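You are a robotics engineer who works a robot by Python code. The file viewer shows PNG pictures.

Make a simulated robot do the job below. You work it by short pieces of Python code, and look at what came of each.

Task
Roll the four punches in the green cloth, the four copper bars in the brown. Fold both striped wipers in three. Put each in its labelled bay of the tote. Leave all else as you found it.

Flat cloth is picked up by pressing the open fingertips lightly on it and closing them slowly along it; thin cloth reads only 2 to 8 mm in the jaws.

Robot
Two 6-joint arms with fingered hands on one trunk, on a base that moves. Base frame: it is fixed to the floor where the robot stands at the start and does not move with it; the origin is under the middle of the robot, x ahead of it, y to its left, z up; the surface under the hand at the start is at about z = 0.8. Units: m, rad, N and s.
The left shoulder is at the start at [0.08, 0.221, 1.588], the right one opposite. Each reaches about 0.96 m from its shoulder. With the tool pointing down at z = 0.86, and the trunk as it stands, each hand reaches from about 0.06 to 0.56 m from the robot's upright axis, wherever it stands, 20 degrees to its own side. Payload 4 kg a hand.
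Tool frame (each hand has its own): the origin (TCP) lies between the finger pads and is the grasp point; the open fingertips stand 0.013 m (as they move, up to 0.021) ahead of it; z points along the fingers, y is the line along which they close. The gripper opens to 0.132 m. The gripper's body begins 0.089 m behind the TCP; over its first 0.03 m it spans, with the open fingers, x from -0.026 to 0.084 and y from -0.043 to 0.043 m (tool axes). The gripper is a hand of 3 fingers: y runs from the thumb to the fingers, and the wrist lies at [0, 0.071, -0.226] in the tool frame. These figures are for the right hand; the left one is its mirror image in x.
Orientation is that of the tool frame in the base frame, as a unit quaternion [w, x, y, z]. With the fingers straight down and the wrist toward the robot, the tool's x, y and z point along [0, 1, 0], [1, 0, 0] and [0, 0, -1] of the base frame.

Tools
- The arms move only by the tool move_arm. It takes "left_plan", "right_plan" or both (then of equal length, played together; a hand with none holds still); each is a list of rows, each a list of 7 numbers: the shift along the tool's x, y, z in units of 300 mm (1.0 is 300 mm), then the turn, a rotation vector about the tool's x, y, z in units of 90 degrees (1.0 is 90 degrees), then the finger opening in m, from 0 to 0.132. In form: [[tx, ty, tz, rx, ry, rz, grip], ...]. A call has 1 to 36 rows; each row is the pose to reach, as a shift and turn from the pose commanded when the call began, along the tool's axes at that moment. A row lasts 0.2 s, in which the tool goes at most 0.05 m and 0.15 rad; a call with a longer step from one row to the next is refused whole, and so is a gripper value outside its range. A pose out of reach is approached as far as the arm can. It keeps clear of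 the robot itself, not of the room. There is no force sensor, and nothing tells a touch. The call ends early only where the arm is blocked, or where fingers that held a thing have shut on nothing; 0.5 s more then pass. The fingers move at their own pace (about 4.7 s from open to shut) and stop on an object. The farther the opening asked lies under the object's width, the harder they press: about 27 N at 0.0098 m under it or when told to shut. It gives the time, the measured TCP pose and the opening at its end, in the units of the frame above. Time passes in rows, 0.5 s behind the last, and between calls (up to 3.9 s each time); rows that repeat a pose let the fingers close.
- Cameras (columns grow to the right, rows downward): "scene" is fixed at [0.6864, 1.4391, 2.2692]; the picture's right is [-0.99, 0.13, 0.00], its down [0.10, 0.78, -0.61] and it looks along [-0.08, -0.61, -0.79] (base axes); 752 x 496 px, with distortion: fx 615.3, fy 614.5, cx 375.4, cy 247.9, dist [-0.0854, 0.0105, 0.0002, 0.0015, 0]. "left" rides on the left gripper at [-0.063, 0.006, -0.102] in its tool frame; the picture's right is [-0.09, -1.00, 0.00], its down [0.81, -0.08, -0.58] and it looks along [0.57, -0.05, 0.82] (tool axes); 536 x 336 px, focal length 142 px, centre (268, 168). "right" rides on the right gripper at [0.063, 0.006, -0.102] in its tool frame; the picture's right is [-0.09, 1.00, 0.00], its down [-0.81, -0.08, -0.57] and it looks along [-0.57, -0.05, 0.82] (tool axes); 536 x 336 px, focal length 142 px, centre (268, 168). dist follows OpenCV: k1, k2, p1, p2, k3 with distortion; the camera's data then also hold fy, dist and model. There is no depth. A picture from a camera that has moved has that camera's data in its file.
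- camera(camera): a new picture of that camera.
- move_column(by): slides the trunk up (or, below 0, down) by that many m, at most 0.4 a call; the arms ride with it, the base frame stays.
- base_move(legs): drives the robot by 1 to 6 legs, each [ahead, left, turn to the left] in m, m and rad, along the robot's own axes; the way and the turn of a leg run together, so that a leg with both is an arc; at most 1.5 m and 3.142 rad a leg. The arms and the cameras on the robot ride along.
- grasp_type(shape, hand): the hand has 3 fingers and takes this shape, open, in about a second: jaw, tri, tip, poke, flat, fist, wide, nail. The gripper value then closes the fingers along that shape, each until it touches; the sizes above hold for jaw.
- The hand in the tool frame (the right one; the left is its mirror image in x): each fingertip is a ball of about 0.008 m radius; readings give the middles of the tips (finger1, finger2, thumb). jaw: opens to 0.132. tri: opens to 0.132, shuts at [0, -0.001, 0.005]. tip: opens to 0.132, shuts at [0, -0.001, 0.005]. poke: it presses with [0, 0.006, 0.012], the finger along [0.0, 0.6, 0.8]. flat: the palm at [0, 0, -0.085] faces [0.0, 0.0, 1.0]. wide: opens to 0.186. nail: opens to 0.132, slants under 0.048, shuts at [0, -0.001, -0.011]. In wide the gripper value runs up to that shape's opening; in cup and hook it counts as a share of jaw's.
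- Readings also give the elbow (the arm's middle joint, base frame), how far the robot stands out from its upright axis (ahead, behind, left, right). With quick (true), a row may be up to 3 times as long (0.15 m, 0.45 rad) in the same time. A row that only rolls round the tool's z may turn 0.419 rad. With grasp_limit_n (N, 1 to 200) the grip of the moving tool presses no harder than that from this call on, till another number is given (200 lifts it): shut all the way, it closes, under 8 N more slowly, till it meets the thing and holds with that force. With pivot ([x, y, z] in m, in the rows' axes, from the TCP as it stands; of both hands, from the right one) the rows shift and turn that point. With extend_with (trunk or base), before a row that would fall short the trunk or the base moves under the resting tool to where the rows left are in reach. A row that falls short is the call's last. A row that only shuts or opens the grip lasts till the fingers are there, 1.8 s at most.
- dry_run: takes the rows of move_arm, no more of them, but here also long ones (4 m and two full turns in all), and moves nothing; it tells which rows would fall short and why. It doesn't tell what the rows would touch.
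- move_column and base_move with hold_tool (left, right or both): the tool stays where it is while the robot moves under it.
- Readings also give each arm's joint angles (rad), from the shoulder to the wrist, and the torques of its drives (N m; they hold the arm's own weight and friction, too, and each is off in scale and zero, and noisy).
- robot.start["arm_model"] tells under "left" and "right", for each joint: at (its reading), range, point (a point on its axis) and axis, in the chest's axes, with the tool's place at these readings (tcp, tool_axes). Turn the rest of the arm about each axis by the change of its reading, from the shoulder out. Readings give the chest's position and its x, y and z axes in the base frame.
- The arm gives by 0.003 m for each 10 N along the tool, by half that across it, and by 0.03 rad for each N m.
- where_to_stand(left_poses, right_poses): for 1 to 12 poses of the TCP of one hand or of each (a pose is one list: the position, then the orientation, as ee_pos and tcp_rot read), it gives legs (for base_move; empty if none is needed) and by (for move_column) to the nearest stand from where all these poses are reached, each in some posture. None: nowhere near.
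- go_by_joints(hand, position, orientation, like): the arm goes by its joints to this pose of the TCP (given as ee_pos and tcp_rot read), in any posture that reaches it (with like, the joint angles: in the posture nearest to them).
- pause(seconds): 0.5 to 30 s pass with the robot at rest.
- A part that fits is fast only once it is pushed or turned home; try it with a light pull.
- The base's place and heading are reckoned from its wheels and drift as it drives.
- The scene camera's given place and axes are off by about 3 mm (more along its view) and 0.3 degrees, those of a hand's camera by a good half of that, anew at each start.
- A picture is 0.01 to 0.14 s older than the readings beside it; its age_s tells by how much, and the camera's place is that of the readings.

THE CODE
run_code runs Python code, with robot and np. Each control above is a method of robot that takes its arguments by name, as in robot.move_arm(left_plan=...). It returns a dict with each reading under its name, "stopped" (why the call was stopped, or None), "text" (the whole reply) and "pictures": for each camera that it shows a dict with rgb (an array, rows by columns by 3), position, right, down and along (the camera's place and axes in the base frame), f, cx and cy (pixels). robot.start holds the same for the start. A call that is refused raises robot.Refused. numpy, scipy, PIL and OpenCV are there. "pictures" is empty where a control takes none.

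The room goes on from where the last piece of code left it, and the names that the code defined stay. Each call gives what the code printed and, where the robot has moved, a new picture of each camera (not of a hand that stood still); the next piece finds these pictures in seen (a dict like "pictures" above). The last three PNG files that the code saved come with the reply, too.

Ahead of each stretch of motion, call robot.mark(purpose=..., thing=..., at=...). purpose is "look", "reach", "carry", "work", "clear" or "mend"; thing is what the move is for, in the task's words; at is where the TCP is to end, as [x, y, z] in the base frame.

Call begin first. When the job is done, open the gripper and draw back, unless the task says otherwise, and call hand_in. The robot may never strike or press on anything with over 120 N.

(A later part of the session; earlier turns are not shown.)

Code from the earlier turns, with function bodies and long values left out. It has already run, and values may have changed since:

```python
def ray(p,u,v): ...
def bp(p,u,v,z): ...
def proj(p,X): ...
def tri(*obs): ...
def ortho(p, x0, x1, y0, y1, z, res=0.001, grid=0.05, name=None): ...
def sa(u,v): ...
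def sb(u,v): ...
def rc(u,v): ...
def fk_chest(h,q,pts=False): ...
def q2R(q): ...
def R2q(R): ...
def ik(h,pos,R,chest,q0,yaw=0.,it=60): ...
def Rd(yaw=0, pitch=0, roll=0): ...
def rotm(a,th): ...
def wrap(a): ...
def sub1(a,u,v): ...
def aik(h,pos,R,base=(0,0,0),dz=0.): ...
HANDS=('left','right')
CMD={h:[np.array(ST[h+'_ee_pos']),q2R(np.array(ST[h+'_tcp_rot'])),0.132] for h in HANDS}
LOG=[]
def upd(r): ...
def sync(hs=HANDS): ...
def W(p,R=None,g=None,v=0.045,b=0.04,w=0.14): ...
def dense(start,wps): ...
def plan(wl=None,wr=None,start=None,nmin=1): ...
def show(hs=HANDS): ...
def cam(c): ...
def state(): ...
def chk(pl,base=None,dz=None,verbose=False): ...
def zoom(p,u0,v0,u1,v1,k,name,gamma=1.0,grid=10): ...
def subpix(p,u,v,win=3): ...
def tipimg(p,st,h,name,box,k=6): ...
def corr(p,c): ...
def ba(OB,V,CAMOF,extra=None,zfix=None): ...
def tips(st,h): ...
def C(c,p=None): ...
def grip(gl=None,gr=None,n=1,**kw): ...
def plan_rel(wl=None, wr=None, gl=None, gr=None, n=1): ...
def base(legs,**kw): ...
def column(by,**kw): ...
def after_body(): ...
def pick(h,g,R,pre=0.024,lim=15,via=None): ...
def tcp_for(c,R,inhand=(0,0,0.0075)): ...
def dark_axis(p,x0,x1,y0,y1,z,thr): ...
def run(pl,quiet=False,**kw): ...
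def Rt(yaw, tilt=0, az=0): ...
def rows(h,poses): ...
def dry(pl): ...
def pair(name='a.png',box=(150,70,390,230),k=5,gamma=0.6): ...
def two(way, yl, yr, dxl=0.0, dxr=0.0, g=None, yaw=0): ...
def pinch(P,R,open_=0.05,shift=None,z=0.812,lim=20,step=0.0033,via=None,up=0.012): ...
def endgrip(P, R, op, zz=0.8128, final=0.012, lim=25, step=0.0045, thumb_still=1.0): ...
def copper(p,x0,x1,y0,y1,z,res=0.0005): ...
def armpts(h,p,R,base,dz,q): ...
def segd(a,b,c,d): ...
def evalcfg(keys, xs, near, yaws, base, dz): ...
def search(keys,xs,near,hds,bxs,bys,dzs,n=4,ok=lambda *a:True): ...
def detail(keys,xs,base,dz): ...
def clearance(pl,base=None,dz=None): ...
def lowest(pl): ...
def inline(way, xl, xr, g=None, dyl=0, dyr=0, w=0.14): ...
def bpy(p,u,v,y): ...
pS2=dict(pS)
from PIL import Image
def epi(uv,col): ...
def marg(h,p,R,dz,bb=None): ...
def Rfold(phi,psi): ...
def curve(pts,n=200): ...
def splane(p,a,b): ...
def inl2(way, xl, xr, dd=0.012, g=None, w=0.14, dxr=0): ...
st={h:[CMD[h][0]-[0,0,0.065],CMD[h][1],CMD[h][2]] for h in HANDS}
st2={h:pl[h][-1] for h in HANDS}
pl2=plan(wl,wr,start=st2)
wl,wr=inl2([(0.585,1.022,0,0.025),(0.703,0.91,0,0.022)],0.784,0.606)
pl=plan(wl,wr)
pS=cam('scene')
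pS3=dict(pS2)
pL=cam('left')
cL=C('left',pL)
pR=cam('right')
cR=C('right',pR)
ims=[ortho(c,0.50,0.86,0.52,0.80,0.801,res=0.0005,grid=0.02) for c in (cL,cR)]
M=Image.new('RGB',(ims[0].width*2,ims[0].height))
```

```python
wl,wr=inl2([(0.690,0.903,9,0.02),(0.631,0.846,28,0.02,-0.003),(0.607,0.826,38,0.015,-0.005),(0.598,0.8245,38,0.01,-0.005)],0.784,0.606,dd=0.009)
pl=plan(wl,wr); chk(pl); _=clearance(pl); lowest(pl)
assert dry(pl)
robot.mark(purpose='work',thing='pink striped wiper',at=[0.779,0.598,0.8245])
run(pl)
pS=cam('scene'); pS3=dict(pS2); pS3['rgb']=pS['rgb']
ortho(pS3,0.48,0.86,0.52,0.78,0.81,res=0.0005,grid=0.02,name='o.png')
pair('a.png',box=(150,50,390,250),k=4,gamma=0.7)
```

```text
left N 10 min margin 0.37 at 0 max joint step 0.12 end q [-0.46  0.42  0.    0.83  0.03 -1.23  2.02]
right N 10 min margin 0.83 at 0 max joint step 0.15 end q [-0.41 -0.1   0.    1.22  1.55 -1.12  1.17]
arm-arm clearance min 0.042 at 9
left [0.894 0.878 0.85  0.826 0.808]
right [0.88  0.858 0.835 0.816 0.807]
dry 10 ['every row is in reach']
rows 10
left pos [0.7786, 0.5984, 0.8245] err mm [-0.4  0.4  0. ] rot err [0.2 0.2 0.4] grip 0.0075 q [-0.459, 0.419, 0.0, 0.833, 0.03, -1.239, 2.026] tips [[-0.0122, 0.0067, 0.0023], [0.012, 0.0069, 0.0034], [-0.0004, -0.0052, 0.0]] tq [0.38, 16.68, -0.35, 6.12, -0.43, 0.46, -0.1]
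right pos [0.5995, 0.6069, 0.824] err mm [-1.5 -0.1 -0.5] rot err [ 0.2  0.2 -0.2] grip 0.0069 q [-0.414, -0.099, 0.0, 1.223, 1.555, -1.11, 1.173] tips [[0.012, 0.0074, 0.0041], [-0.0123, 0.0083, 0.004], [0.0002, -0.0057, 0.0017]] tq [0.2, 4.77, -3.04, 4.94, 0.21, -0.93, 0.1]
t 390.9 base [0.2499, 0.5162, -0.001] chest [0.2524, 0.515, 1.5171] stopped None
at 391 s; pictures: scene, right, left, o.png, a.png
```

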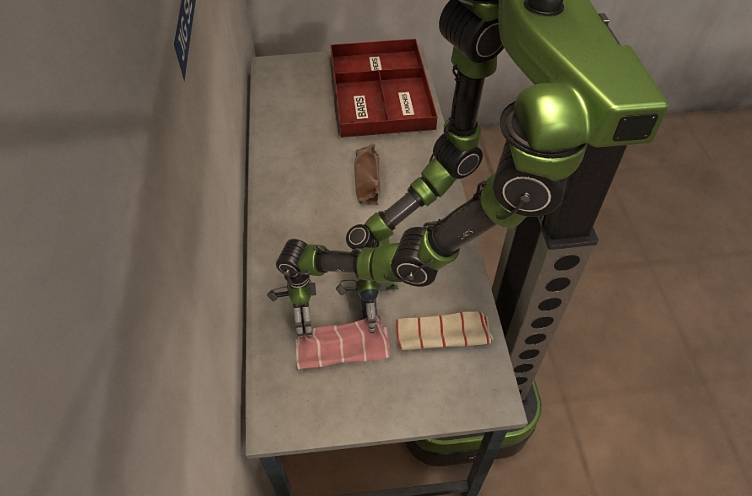

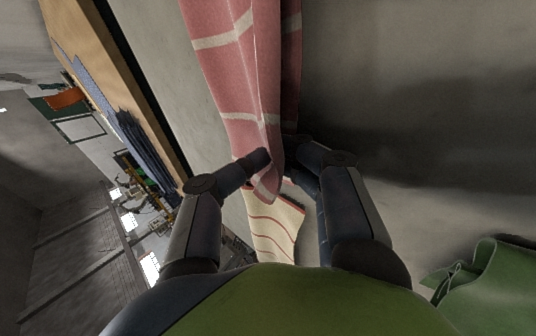

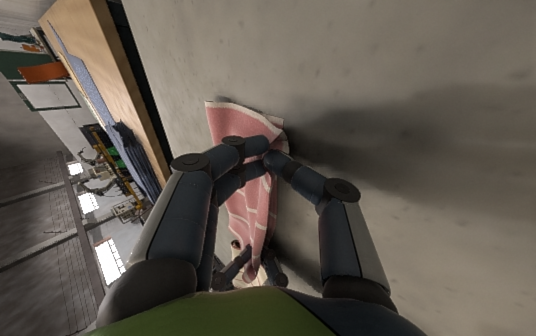

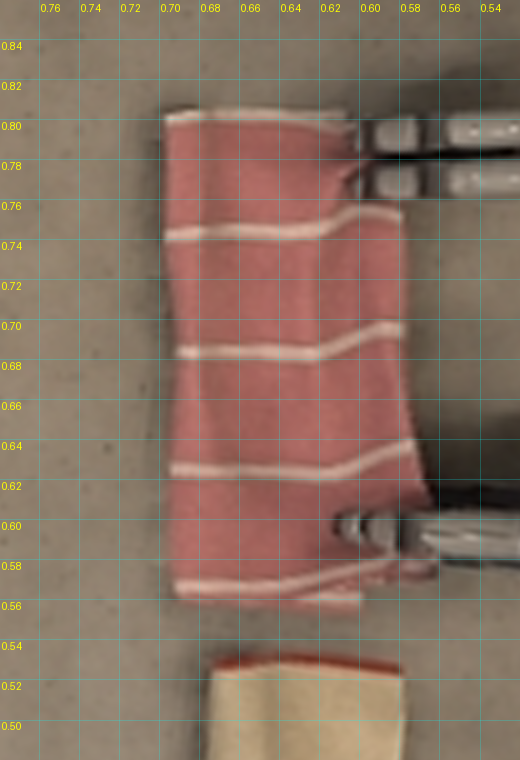

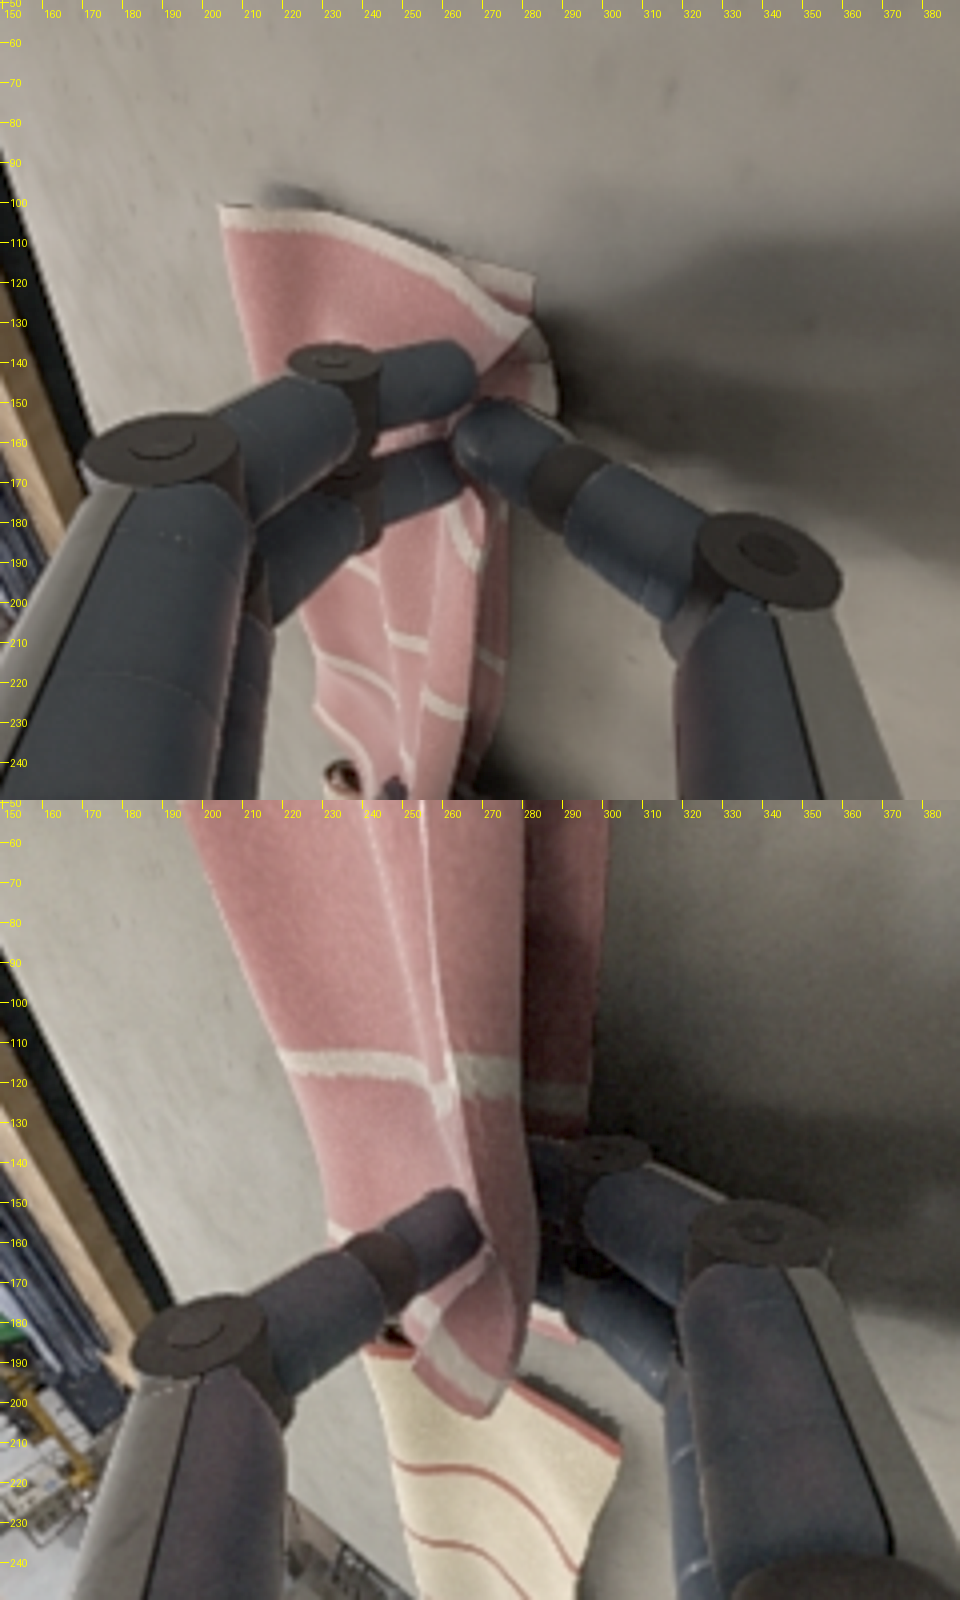

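```python
xl,xr=0.779,0.601
wl=[W([xl,0.577,0.829],Rt(90,36,90),0.018,v=0.012,b=0.01),W([xl,0.562,0.86],Rt(90,22,90),0.035,v=0.025,b=0.02),W([0.772,0.60,0.885],Rt(90,0,90),0.06,v=0.03)]
wr=[W([xr,0.575,0.829],Rt(-90,36,90),0.021,v=0.016,b=0.01),W([xr,0.558,0.86],Rt(-90,22,90),0.035,v=0.025,b=0.02),W([0.594,0.60,0.885],Rt(-90,0,90),0.06,v=0.03)]
pl=plan_rel(wl,wr,gl=0.018,gr=0.021); chk(pl); _=clearance(pl); lowest(pl)
assert dry(pl)
robot.mark(purpose='clear',thing='pink striped wiper',at=[0.772,0.60,0.885])
run(pl)
pS=cam('scene'); pS3=dict(pS2); pS3['rgb']=pS['rgb']
pL=cam('left'); cL=C('left',pL); pR=cam('right'); cR=C('right',pR)
ims=[ortho(c,0.50,0.86,0.53,0.75,0.805,res=0.0005,grid=0.02) for c in (pS3,cL,cR)]
M=Image.new('RGB',(ims[0].width*3,ims[0].height))
for i,im in enumerate(ims): M.paste(im,(i*im.width,0))
M.save('o.png')
pair('a.png',box=(130,0,410,250),k=3,gamma=0.7)
```

```text
left N 10 min margin 0.55 at 9 max joint step 0.13 end q [-0.15  0.18  0.    1.37  0.69 -1.46  1.68]
right N 10 min margin 0.82 at 9 max joint step 0.18 end q [-0.73 -0.08  0.    1.68  0.55 -1.15  2.18]
arm-arm clearance min 0.042 at 0
left [0.803 0.81  0.828 0.849 0.868]
right [0.802 0.807 0.827 0.849 0.868]
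dry 10 ['every row is in reach']
rows 10
left pos [0.7725, 0.601, 0.8853] err mm [0.5 1.  0.3] rot err [ 0.3 -0.   0. ] grip 0.0594 q [-0.148, 0.18, 0.0, 1.379, 0.689, -1.464, 1.676] tips [[-0.0124, 0.0377, 0.0055], [0.0126, 0.038, 0.0044], [-0.0005, -0.0389, 0.0034]] tq [0.79, 11.61, -0.35, 6.25, 0.5, -0.02, 0.15]
right pos [0.5923, 0.5999, 0.8845] err mm [-1.7 -0.1 -0.5] rot err [ 0.2  0.3 -0.1] grip 0.0594 q [-0.73, -0.08, 0.0, 1.676, 0.559, -1.147, 2.185] tips [[0.012, 0.0372, 0.0062], [-0.0115, 0.0379, 0.0051], [0.0005, -0.0391, 0.0037]] tq [1.3, 8.22, -2.98, 6.87, 0.01, 0.12, -0.12]
t 394.0 base [0.2499, 0.5162, -0.001] chest [0.2524, 0.516, 1.5171] stopped None
at 394 s; pictures: scene, right, left, o.png, a.png
```

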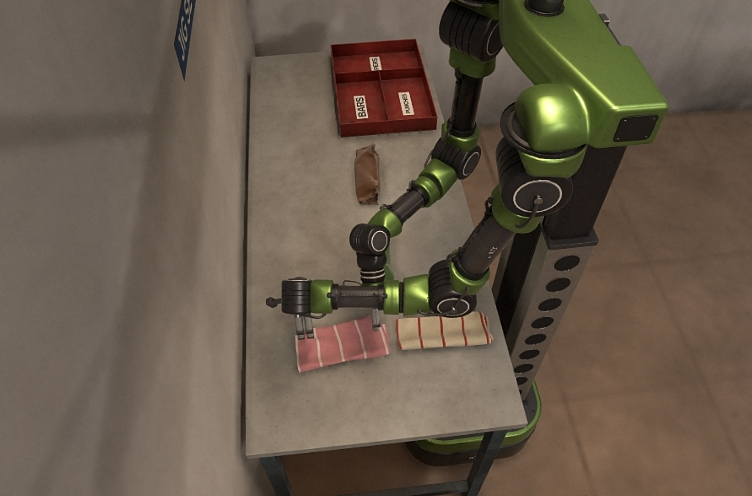

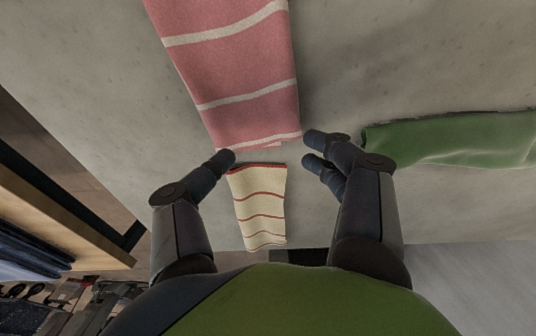

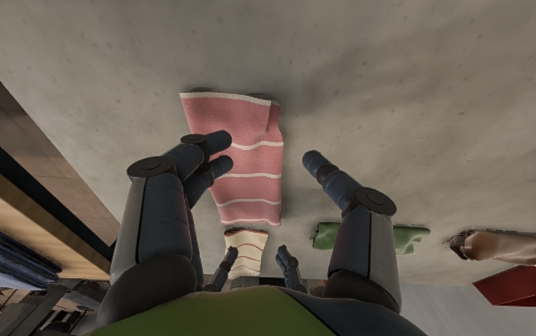

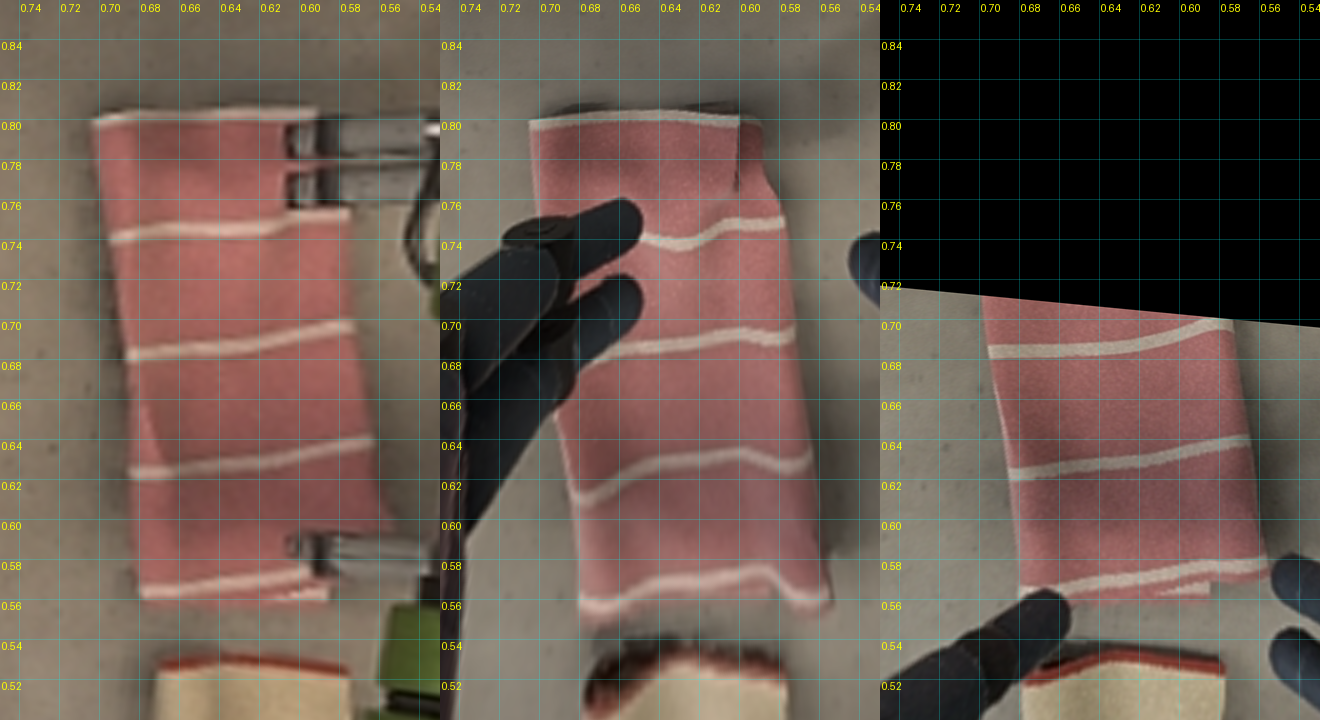

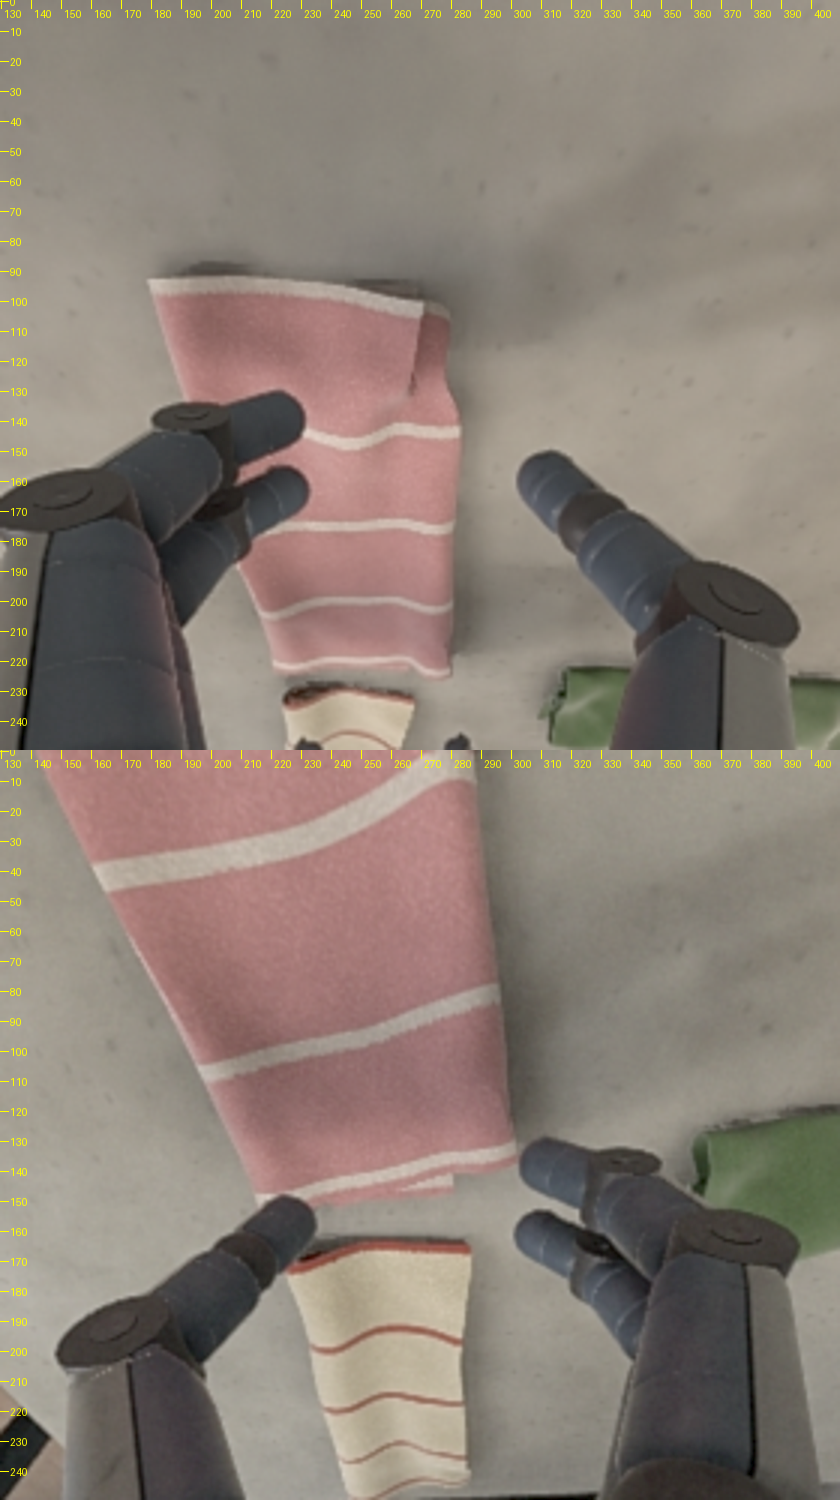

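```python
def sidegrip(P,g0,z=0.8141,tl=-2,tr=-5,final=0.012,step=0.004,lim=20,via=None):
    # P[h]=(x,y of the inner (-y) tip); that tip stays put while the outer one sweeps toward it
    R={'left':Rt(90,tl,90),'right':Rt(-90,tr,90)}
    T={h:np.array([P[h][0],P[h][1]+0.0085+0.5*g0,z]) for h in P}
    w={h:(via or {}).get(h,[])+[W(T[h]+[0,0,0.024],R[h],g0,b=0.012,v=0.03),W(T[h],None,g0,v=0.008)] for h in P}
    pl=plan(w.get('left'),w.get('right')); n=int(np.ceil((g0-final)/step))
    for h in P:
        s=np.array([0,-(g0-final)/2,-0.0006]); pl[h].append([T[h],R[h],g0])
        for k in range(1,n+1): pl[h].append([T[h]+s*k/n,R[h],g0+(final-g0)*k/n])
        pl[h].append([T[h]+s,R[h],0.0])
    return pl
pl=sidegrip({'left':(0.763,0.639),'right':(0.595,0.624)},0.057); chk(pl); _=clearance(pl); lowest(pl)
assert dry(pl)
robot.mark(purpose='reach',thing='pink striped wiper',at=[0.763,0.654,0.8135])
run(pl,grasp_limit_n=20)
pS=cam('scene'); pS3=dict(pS2); pS3['rgb']=pS['rgb']
zoom(pS,270,280,420,400,7,'s.png',gamma=0.8)
pair('a.png',box=(150,40,390,250),k=4,gamma=0.7)
```

```text
left N 21 min margin 0.54 at 2 max joint step 0.08 end q [-0.02  0.19  0.    1.13  0.75 -1.38  1.42]
right N 21 min margin 0.72 at 3 max joint step 0.11 end q [-0.83  0.07  0.    1.31  0.49 -0.96  2.21]
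arm-arm clearance min 0.035 at 4
left [0.863 0.833 0.815 0.8   0.8   0.8   0.8   0.8   0.8   0.8   0.8  ]
right [0.862 0.829 0.812 0.798 0.798 0.798 0.798 0.799 0.799 0.799 0.8  ]
dry 21 ['every row is in reach']
rows 21
left pos [0.7626, 0.6551, 0.8151] err mm [-0.4  1.6  1.6] rot err [ 0.4  0.3 -0. ] grip 0.0108 q [-0.01, 0.194, 0.0, 1.141, 0.74, -1.391, 1.422] tips [[-0.0121, 0.0089, 0.0032], [0.0116, 0.009, 0.0034], [-0.0003, -0.0059, 0.0003]] tq [-0.15, 9.89, -0.75, 4.2, 0.39, -0.01, 0.06]
right pos [0.5935, 0.6399, 0.8143] err mm [-1.5  1.4  0.8] rot err [ 0.2  0.3 -0.1] grip 0.0114 q [-0.84, 0.073, 0.0, 1.312, 0.49, -0.963, 2.215] tips [[0.0121, 0.0109, 0.003], [-0.0118, 0.0068, 0.0019], [0.0004, -0.0073, 0.0002]] tq [1.64, 8.41, -3.02, 5.17, -0.42, -0.12, -0.1]
t 399.0 base [0.2499, 0.5162, -0.001] chest [0.2517, 0.5165, 1.5172] stopped None
at 399 s; pictures: scene, right, left, s.png, a.png
```

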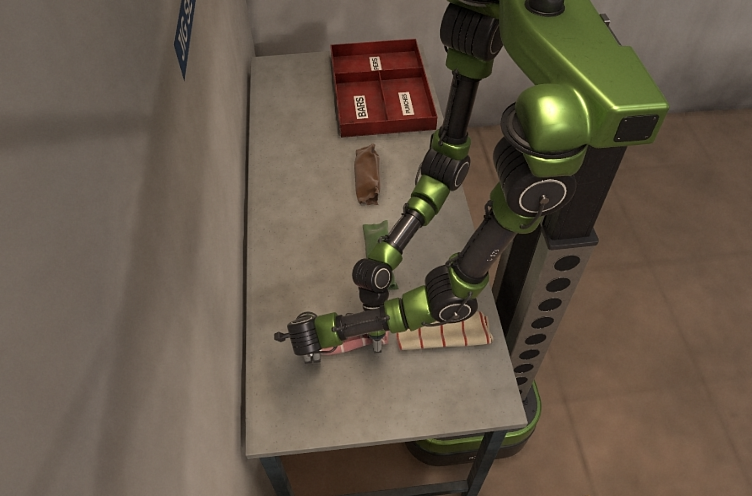

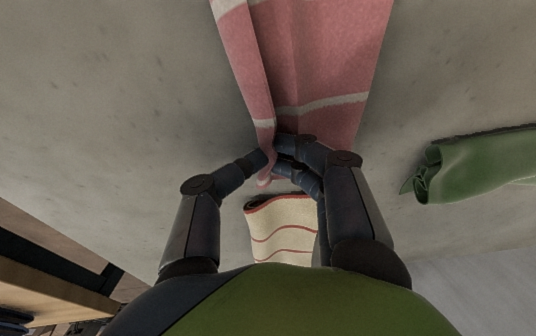

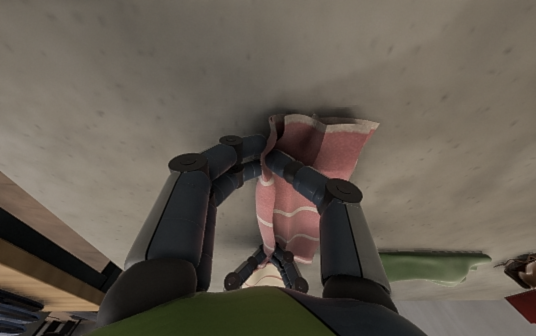

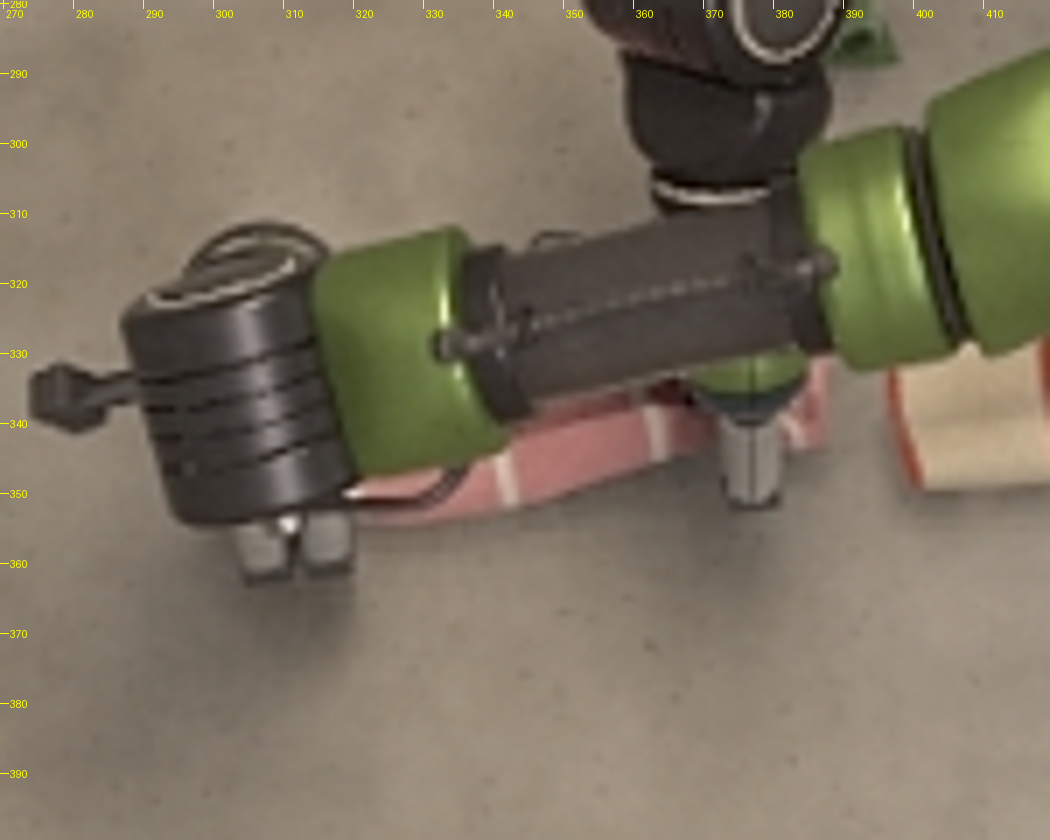

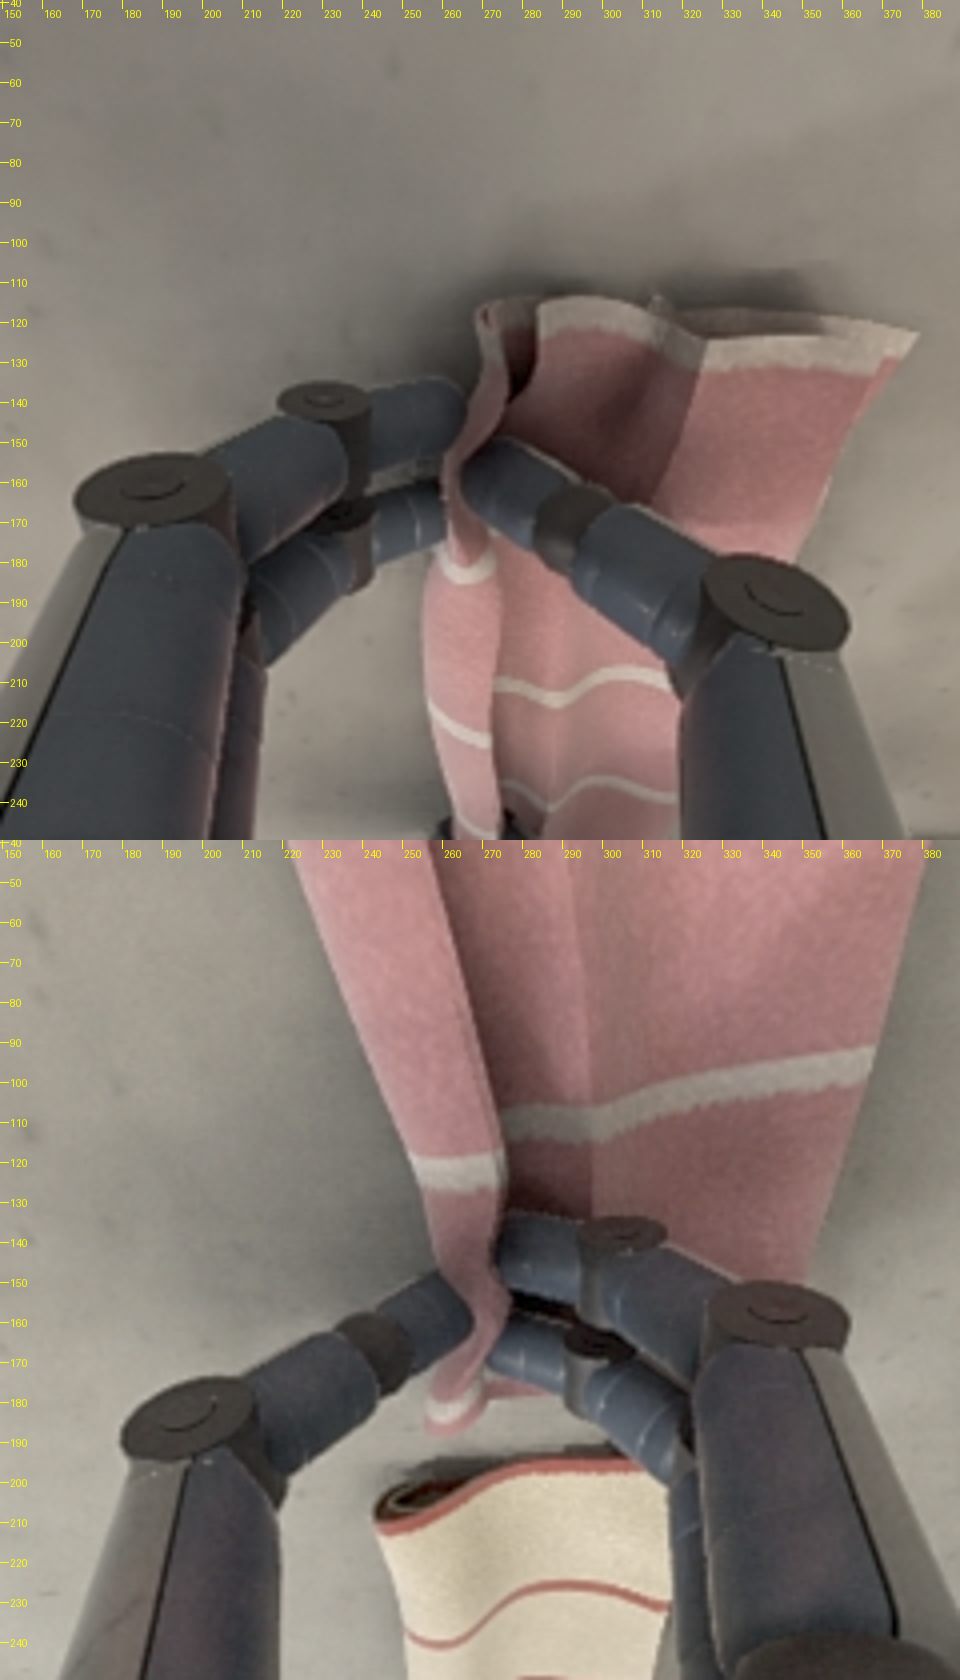

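```python
r=robot.dry_run(left_plan=[[0,0,0,0,0,0,0.0]],right_plan=[[0,0,0,0,0,0,0.0]])
print([k for k in r.keys()]); print(r['text'][:1500])
pL=cam('left'); cL=C('left',pL); pR=cam('right'); cR=C('right',pR)
zoom(pL,245,100,345,200,10,'l.png',gamma=0.7,grid=5)
zoom(pR,230,120,330,220,10,'r.png',gamma=0.6,grid=5)
```

```text
['stopped', 'text', 'every row is in reach', 'left fingertips at the last pose, as now bent (base frame)', 'right fingertips at the last pose, as now bent (base frame)', 'pictures']
every row is in reach
left fingertips at the last pose, as now bent (base frame): [[0.775, 0.664, 0.811], [0.751, 0.663, 0.811], [0.763, 0.649, 0.814]]
right fingertips at the last pose, as now bent (base frame): [[0.605, 0.627, 0.811], [0.581, 0.631, 0.812], [0.593, 0.645, 0.812]]
at 399 s; pictures: scene, l.png, r.png
```

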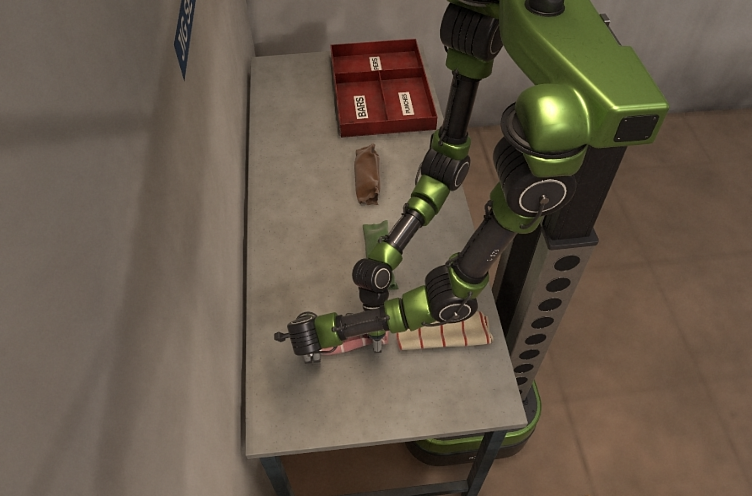

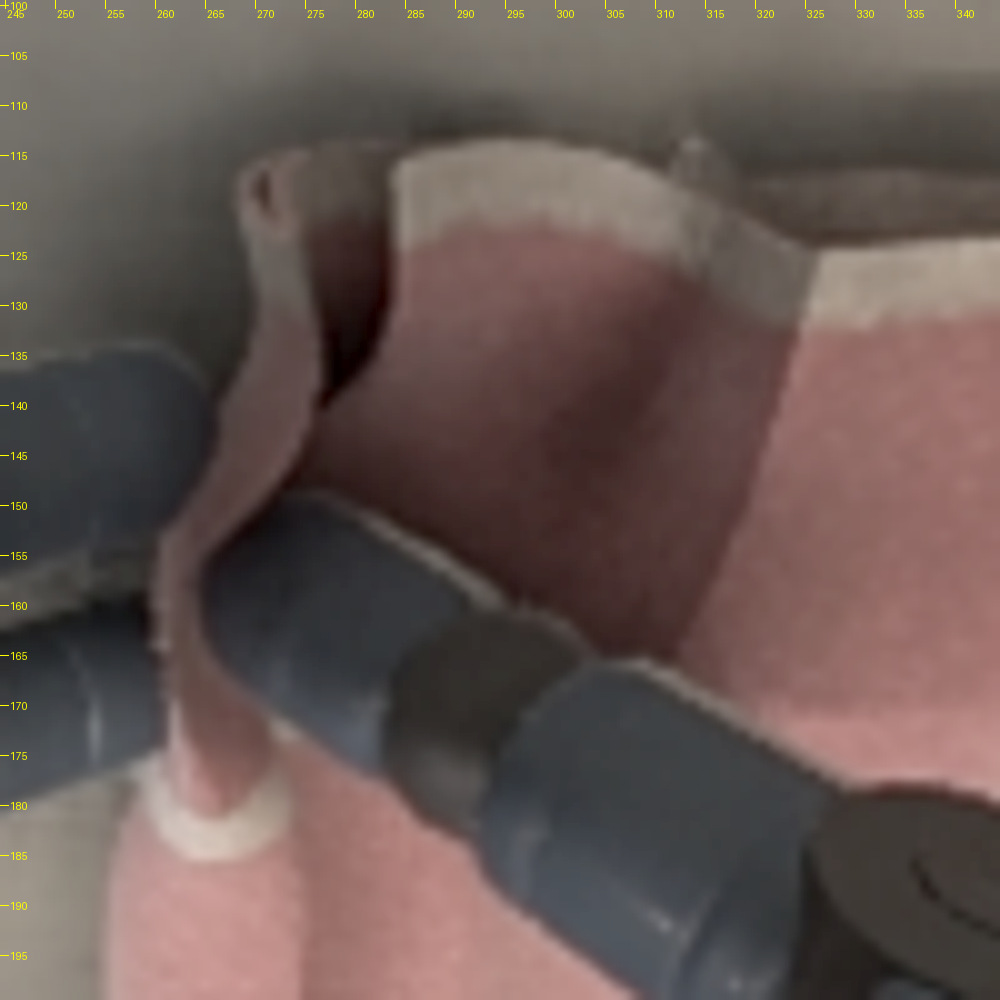

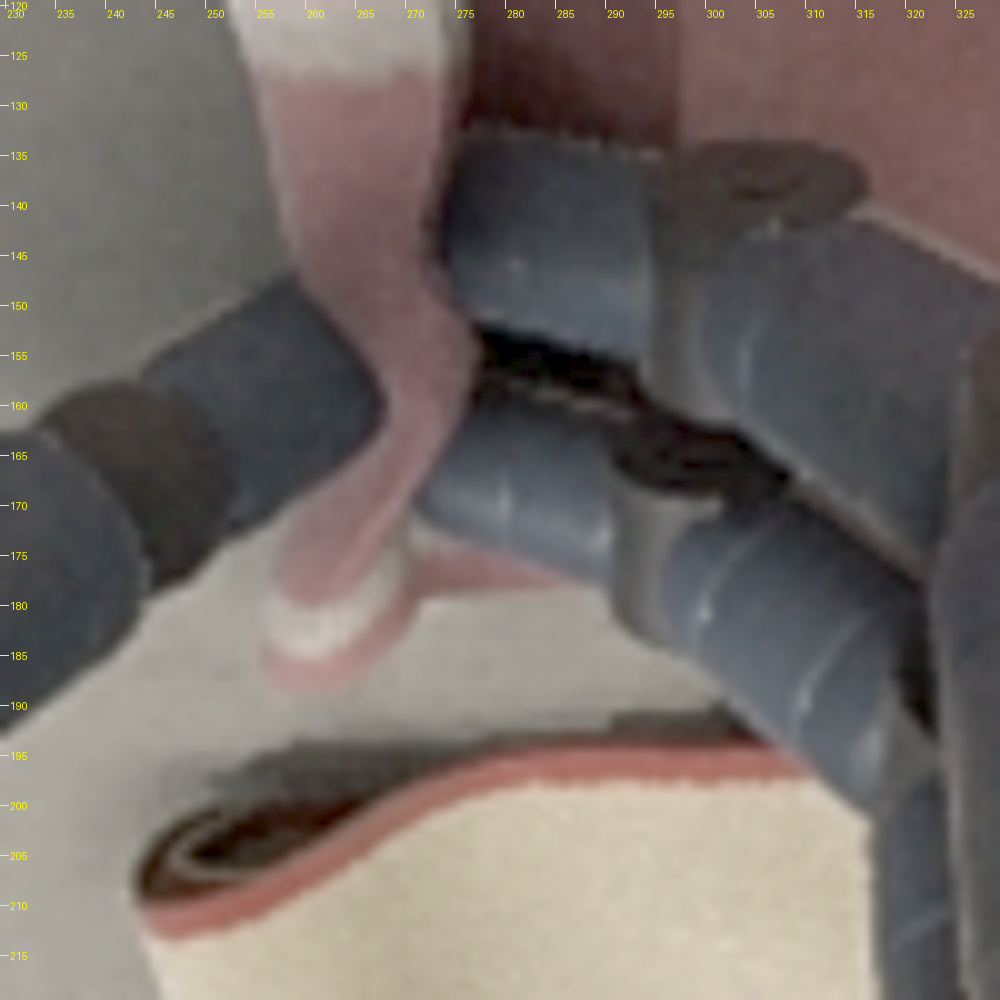

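```python
wl=[W([0.763,0.645,0.84],Rt(90,0),None,v=0.010,b=0.01),W([0.763,0.615,0.91],None,None,v=0.02),W([0.763,0.60,0.965],None,None,v=0.03)]
wr=[W([0.595,0.635,0.84],Rt(-90,0),None,v=0.010,b=0.01),W([0.594,0.613,0.91],None,None,v=0.02),W([0.594,0.60,0.965],None,None,v=0.03)]
pl=plan(wl,wr); chk(pl); _=clearance(pl)
robot.mark(purpose='carry',thing='pink striped wiper',at=[0.763,0.60,0.965])
run(pl)
pS=cam('scene'); pS3=dict(pS2); pS3['rgb']=pS['rgb']
zoom(pS,270,250,420,380,7,'s.png',gamma=0.8)
pair('a.png',box=(180,40,360,250),k=4,gamma=0.7)
```

```text
left N 10 min margin 0.37 at 9 max joint step 0.06 end q [-0.16  0.15  0.    1.64  0.69 -1.64  1.83]
right N 10 min margin 0.66 at 9 max joint step 0.08 end q [-0.73 -0.07  0.    1.9   0.52 -1.35  2.31]
arm-arm clearance min 0.035 at 9
rows 10
left pos [0.7635, 0.6002, 0.965] err mm [0.5 0.2 0. ] rot err [0.3 0.2 0. ] grip 0.0099 q [-0.154, 0.155, 0.0, 1.641, 0.684, -1.649, 1.833] tips [[-0.0118, 0.0076, 0.0029], [0.0117, 0.0066, 0.0029], [-0.0003, -0.0059, 0.0003]] tq [0.3, 11.94, -0.52, 5.79, 0.49, 0.08, 0.12]
right pos [0.5924, 0.5992, 0.9646] err mm [-1.6 -0.8 -0.4] rot err [ 0.1  0.2 -0.1] grip 0.0099 q [-0.73, -0.075, 0.0, 1.902, 0.515, -1.349, 2.311] tips [[0.0124, 0.0094, 0.003], [-0.0118, 0.0068, 0.0019], [0.0004, -0.0073, 0.0002]] tq [1.38, 8.21, -2.95, 7.16, -0.16, 0.14, -0.09]
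t 401.5 base [0.2499, 0.5162, -0.001] chest [0.2523, 0.5158, 1.5171] stopped None
at 402 s; pictures: scene, right, left, s.png, a.png
```

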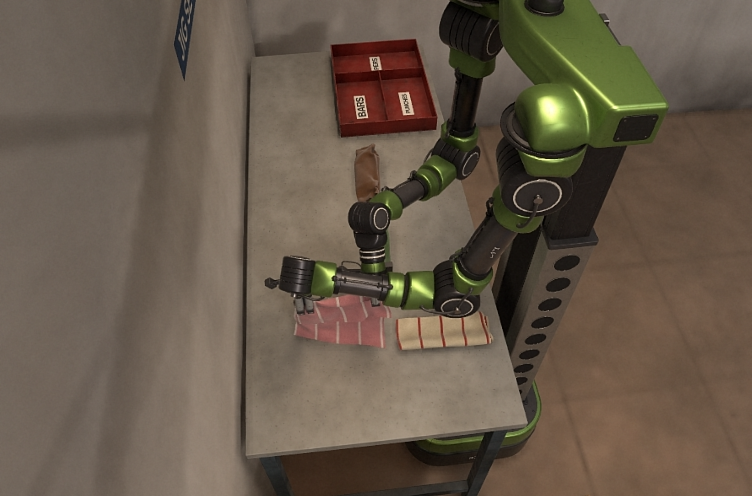

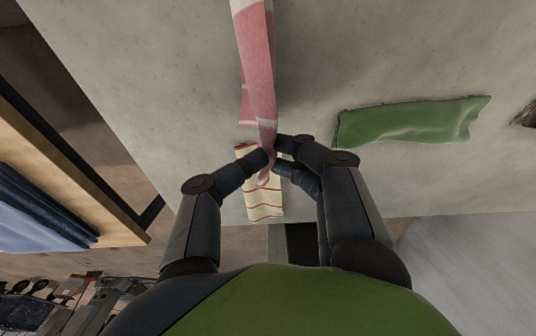

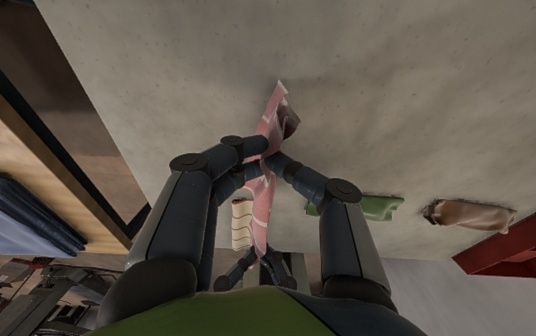

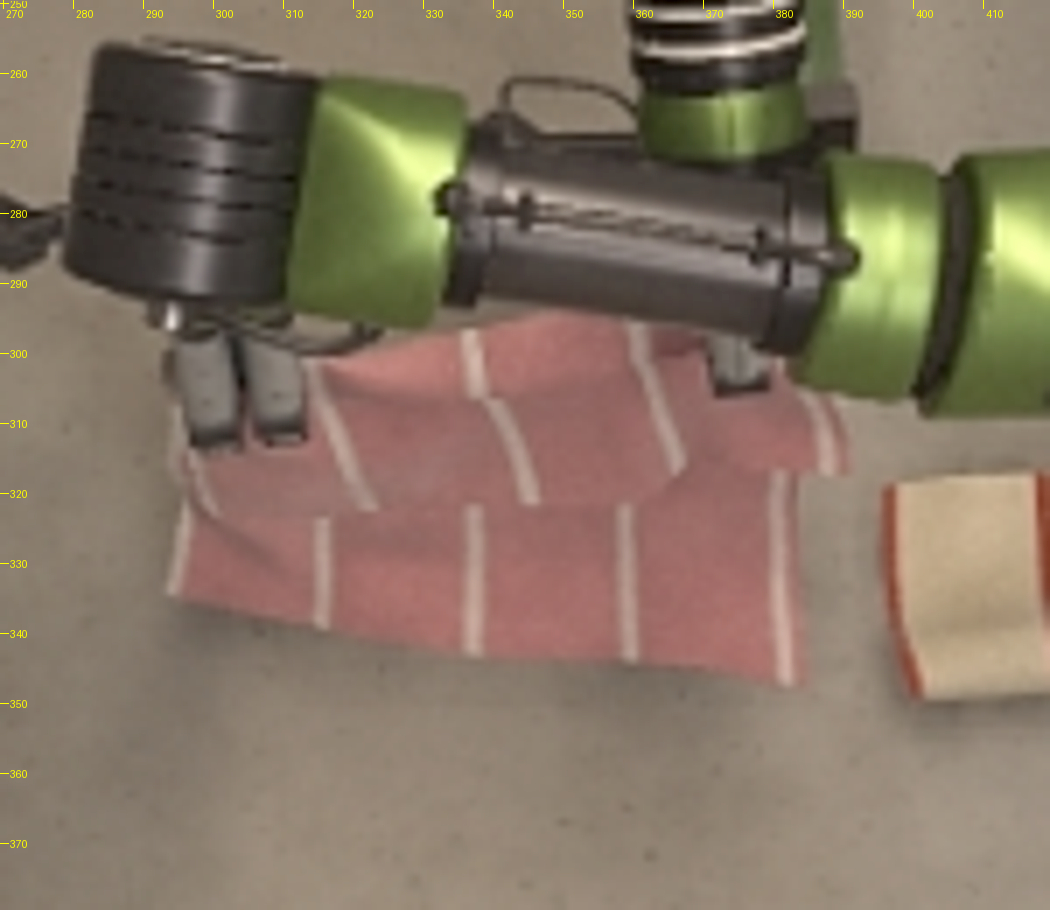

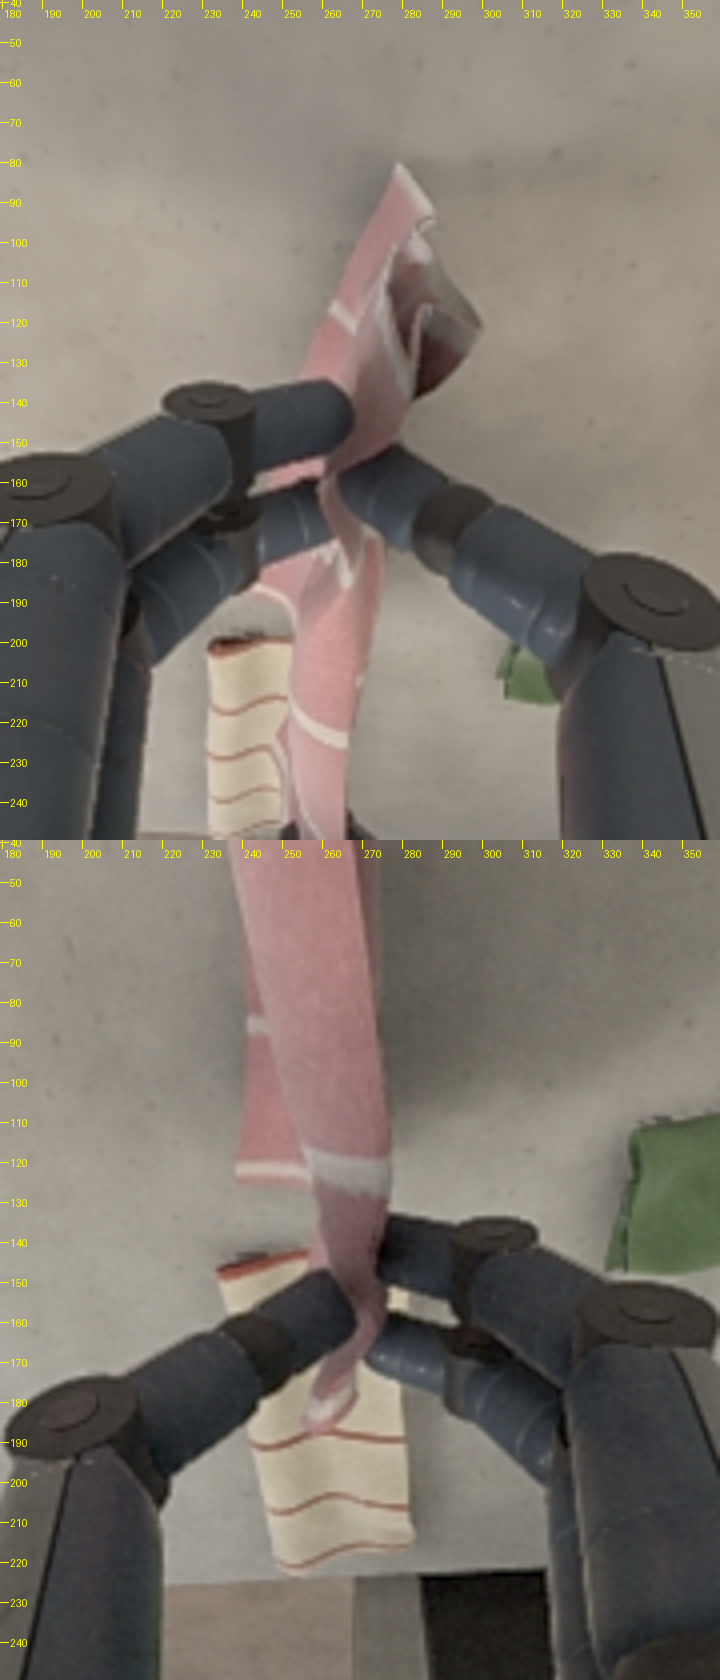

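```python
wl=[W([0.763,0.60,1.09],None,None,v=0.03)]; wr=[W([0.594,0.60,1.09],None,None,v=0.03)]
pl=plan(wl,wr); chk(pl); _=clearance(pl)
assert dry(pl)
robot.mark(purpose='carry',thing='pink striped wiper',at=[0.763,0.60,1.09])
run(pl)
pS=cam('scene'); pS3=dict(pS2); pS3['rgb']=pS['rgb']
zoom(pS,270,240,410,350,8,'s.png',gamma=0.8)
pair('a.png',box=(200,40,340,230),k=5,gamma=0.7)
```

```text
left N 6 min margin 0.10 at 5 max joint step 0.06 end q [-0.16  0.25  0.    1.89  0.74 -1.91  2.06]
right N 6 min margin 0.33 at 5 max joint step 0.07 end q [-0.73  0.04  0.    2.17  0.5  -1.68  2.49]
arm-arm clearance min 0.008 at 5
dry 6 ['every row is in reach']
rows 6
left pos [0.7638, 0.6003, 1.0901] err mm [0.8 0.3 0.1] rot err [ 0.3  0.2 -0.1] grip 0.0099 q [-0.154, 0.25, 0.0, 1.895, 0.735, -1.915, 2.063] tips [[-0.0118, 0.0076, 0.0029], [0.0117, 0.0066, 0.0029], [-0.0003, -0.0059, 0.0003]] tq [0.45, 12.96, -0.52, 6.0, 0.4, 0.14, 0.18]
right pos [0.5934, 0.6, 1.0896] err mm [-0.6  0.  -0.4] rot err [ 0.1  0.2 -0.1] grip 0.0099 q [-0.73, 0.04, 0.0, 2.164, 0.504, -1.677, 2.494] tips [[0.0124, 0.0094, 0.003], [-0.0118, 0.0068, 0.0019], [0.0004, -0.0073, 0.0002]] tq [1.14, 9.79, -3.11, 6.07, -0.1, 0.21, -0.08]
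t 403.8 base [0.2499, 0.5162, -0.001] chest [0.2527, 0.5161, 1.5171] stopped None
at 404 s; pictures: scene, right, left, s.png, a.png
```

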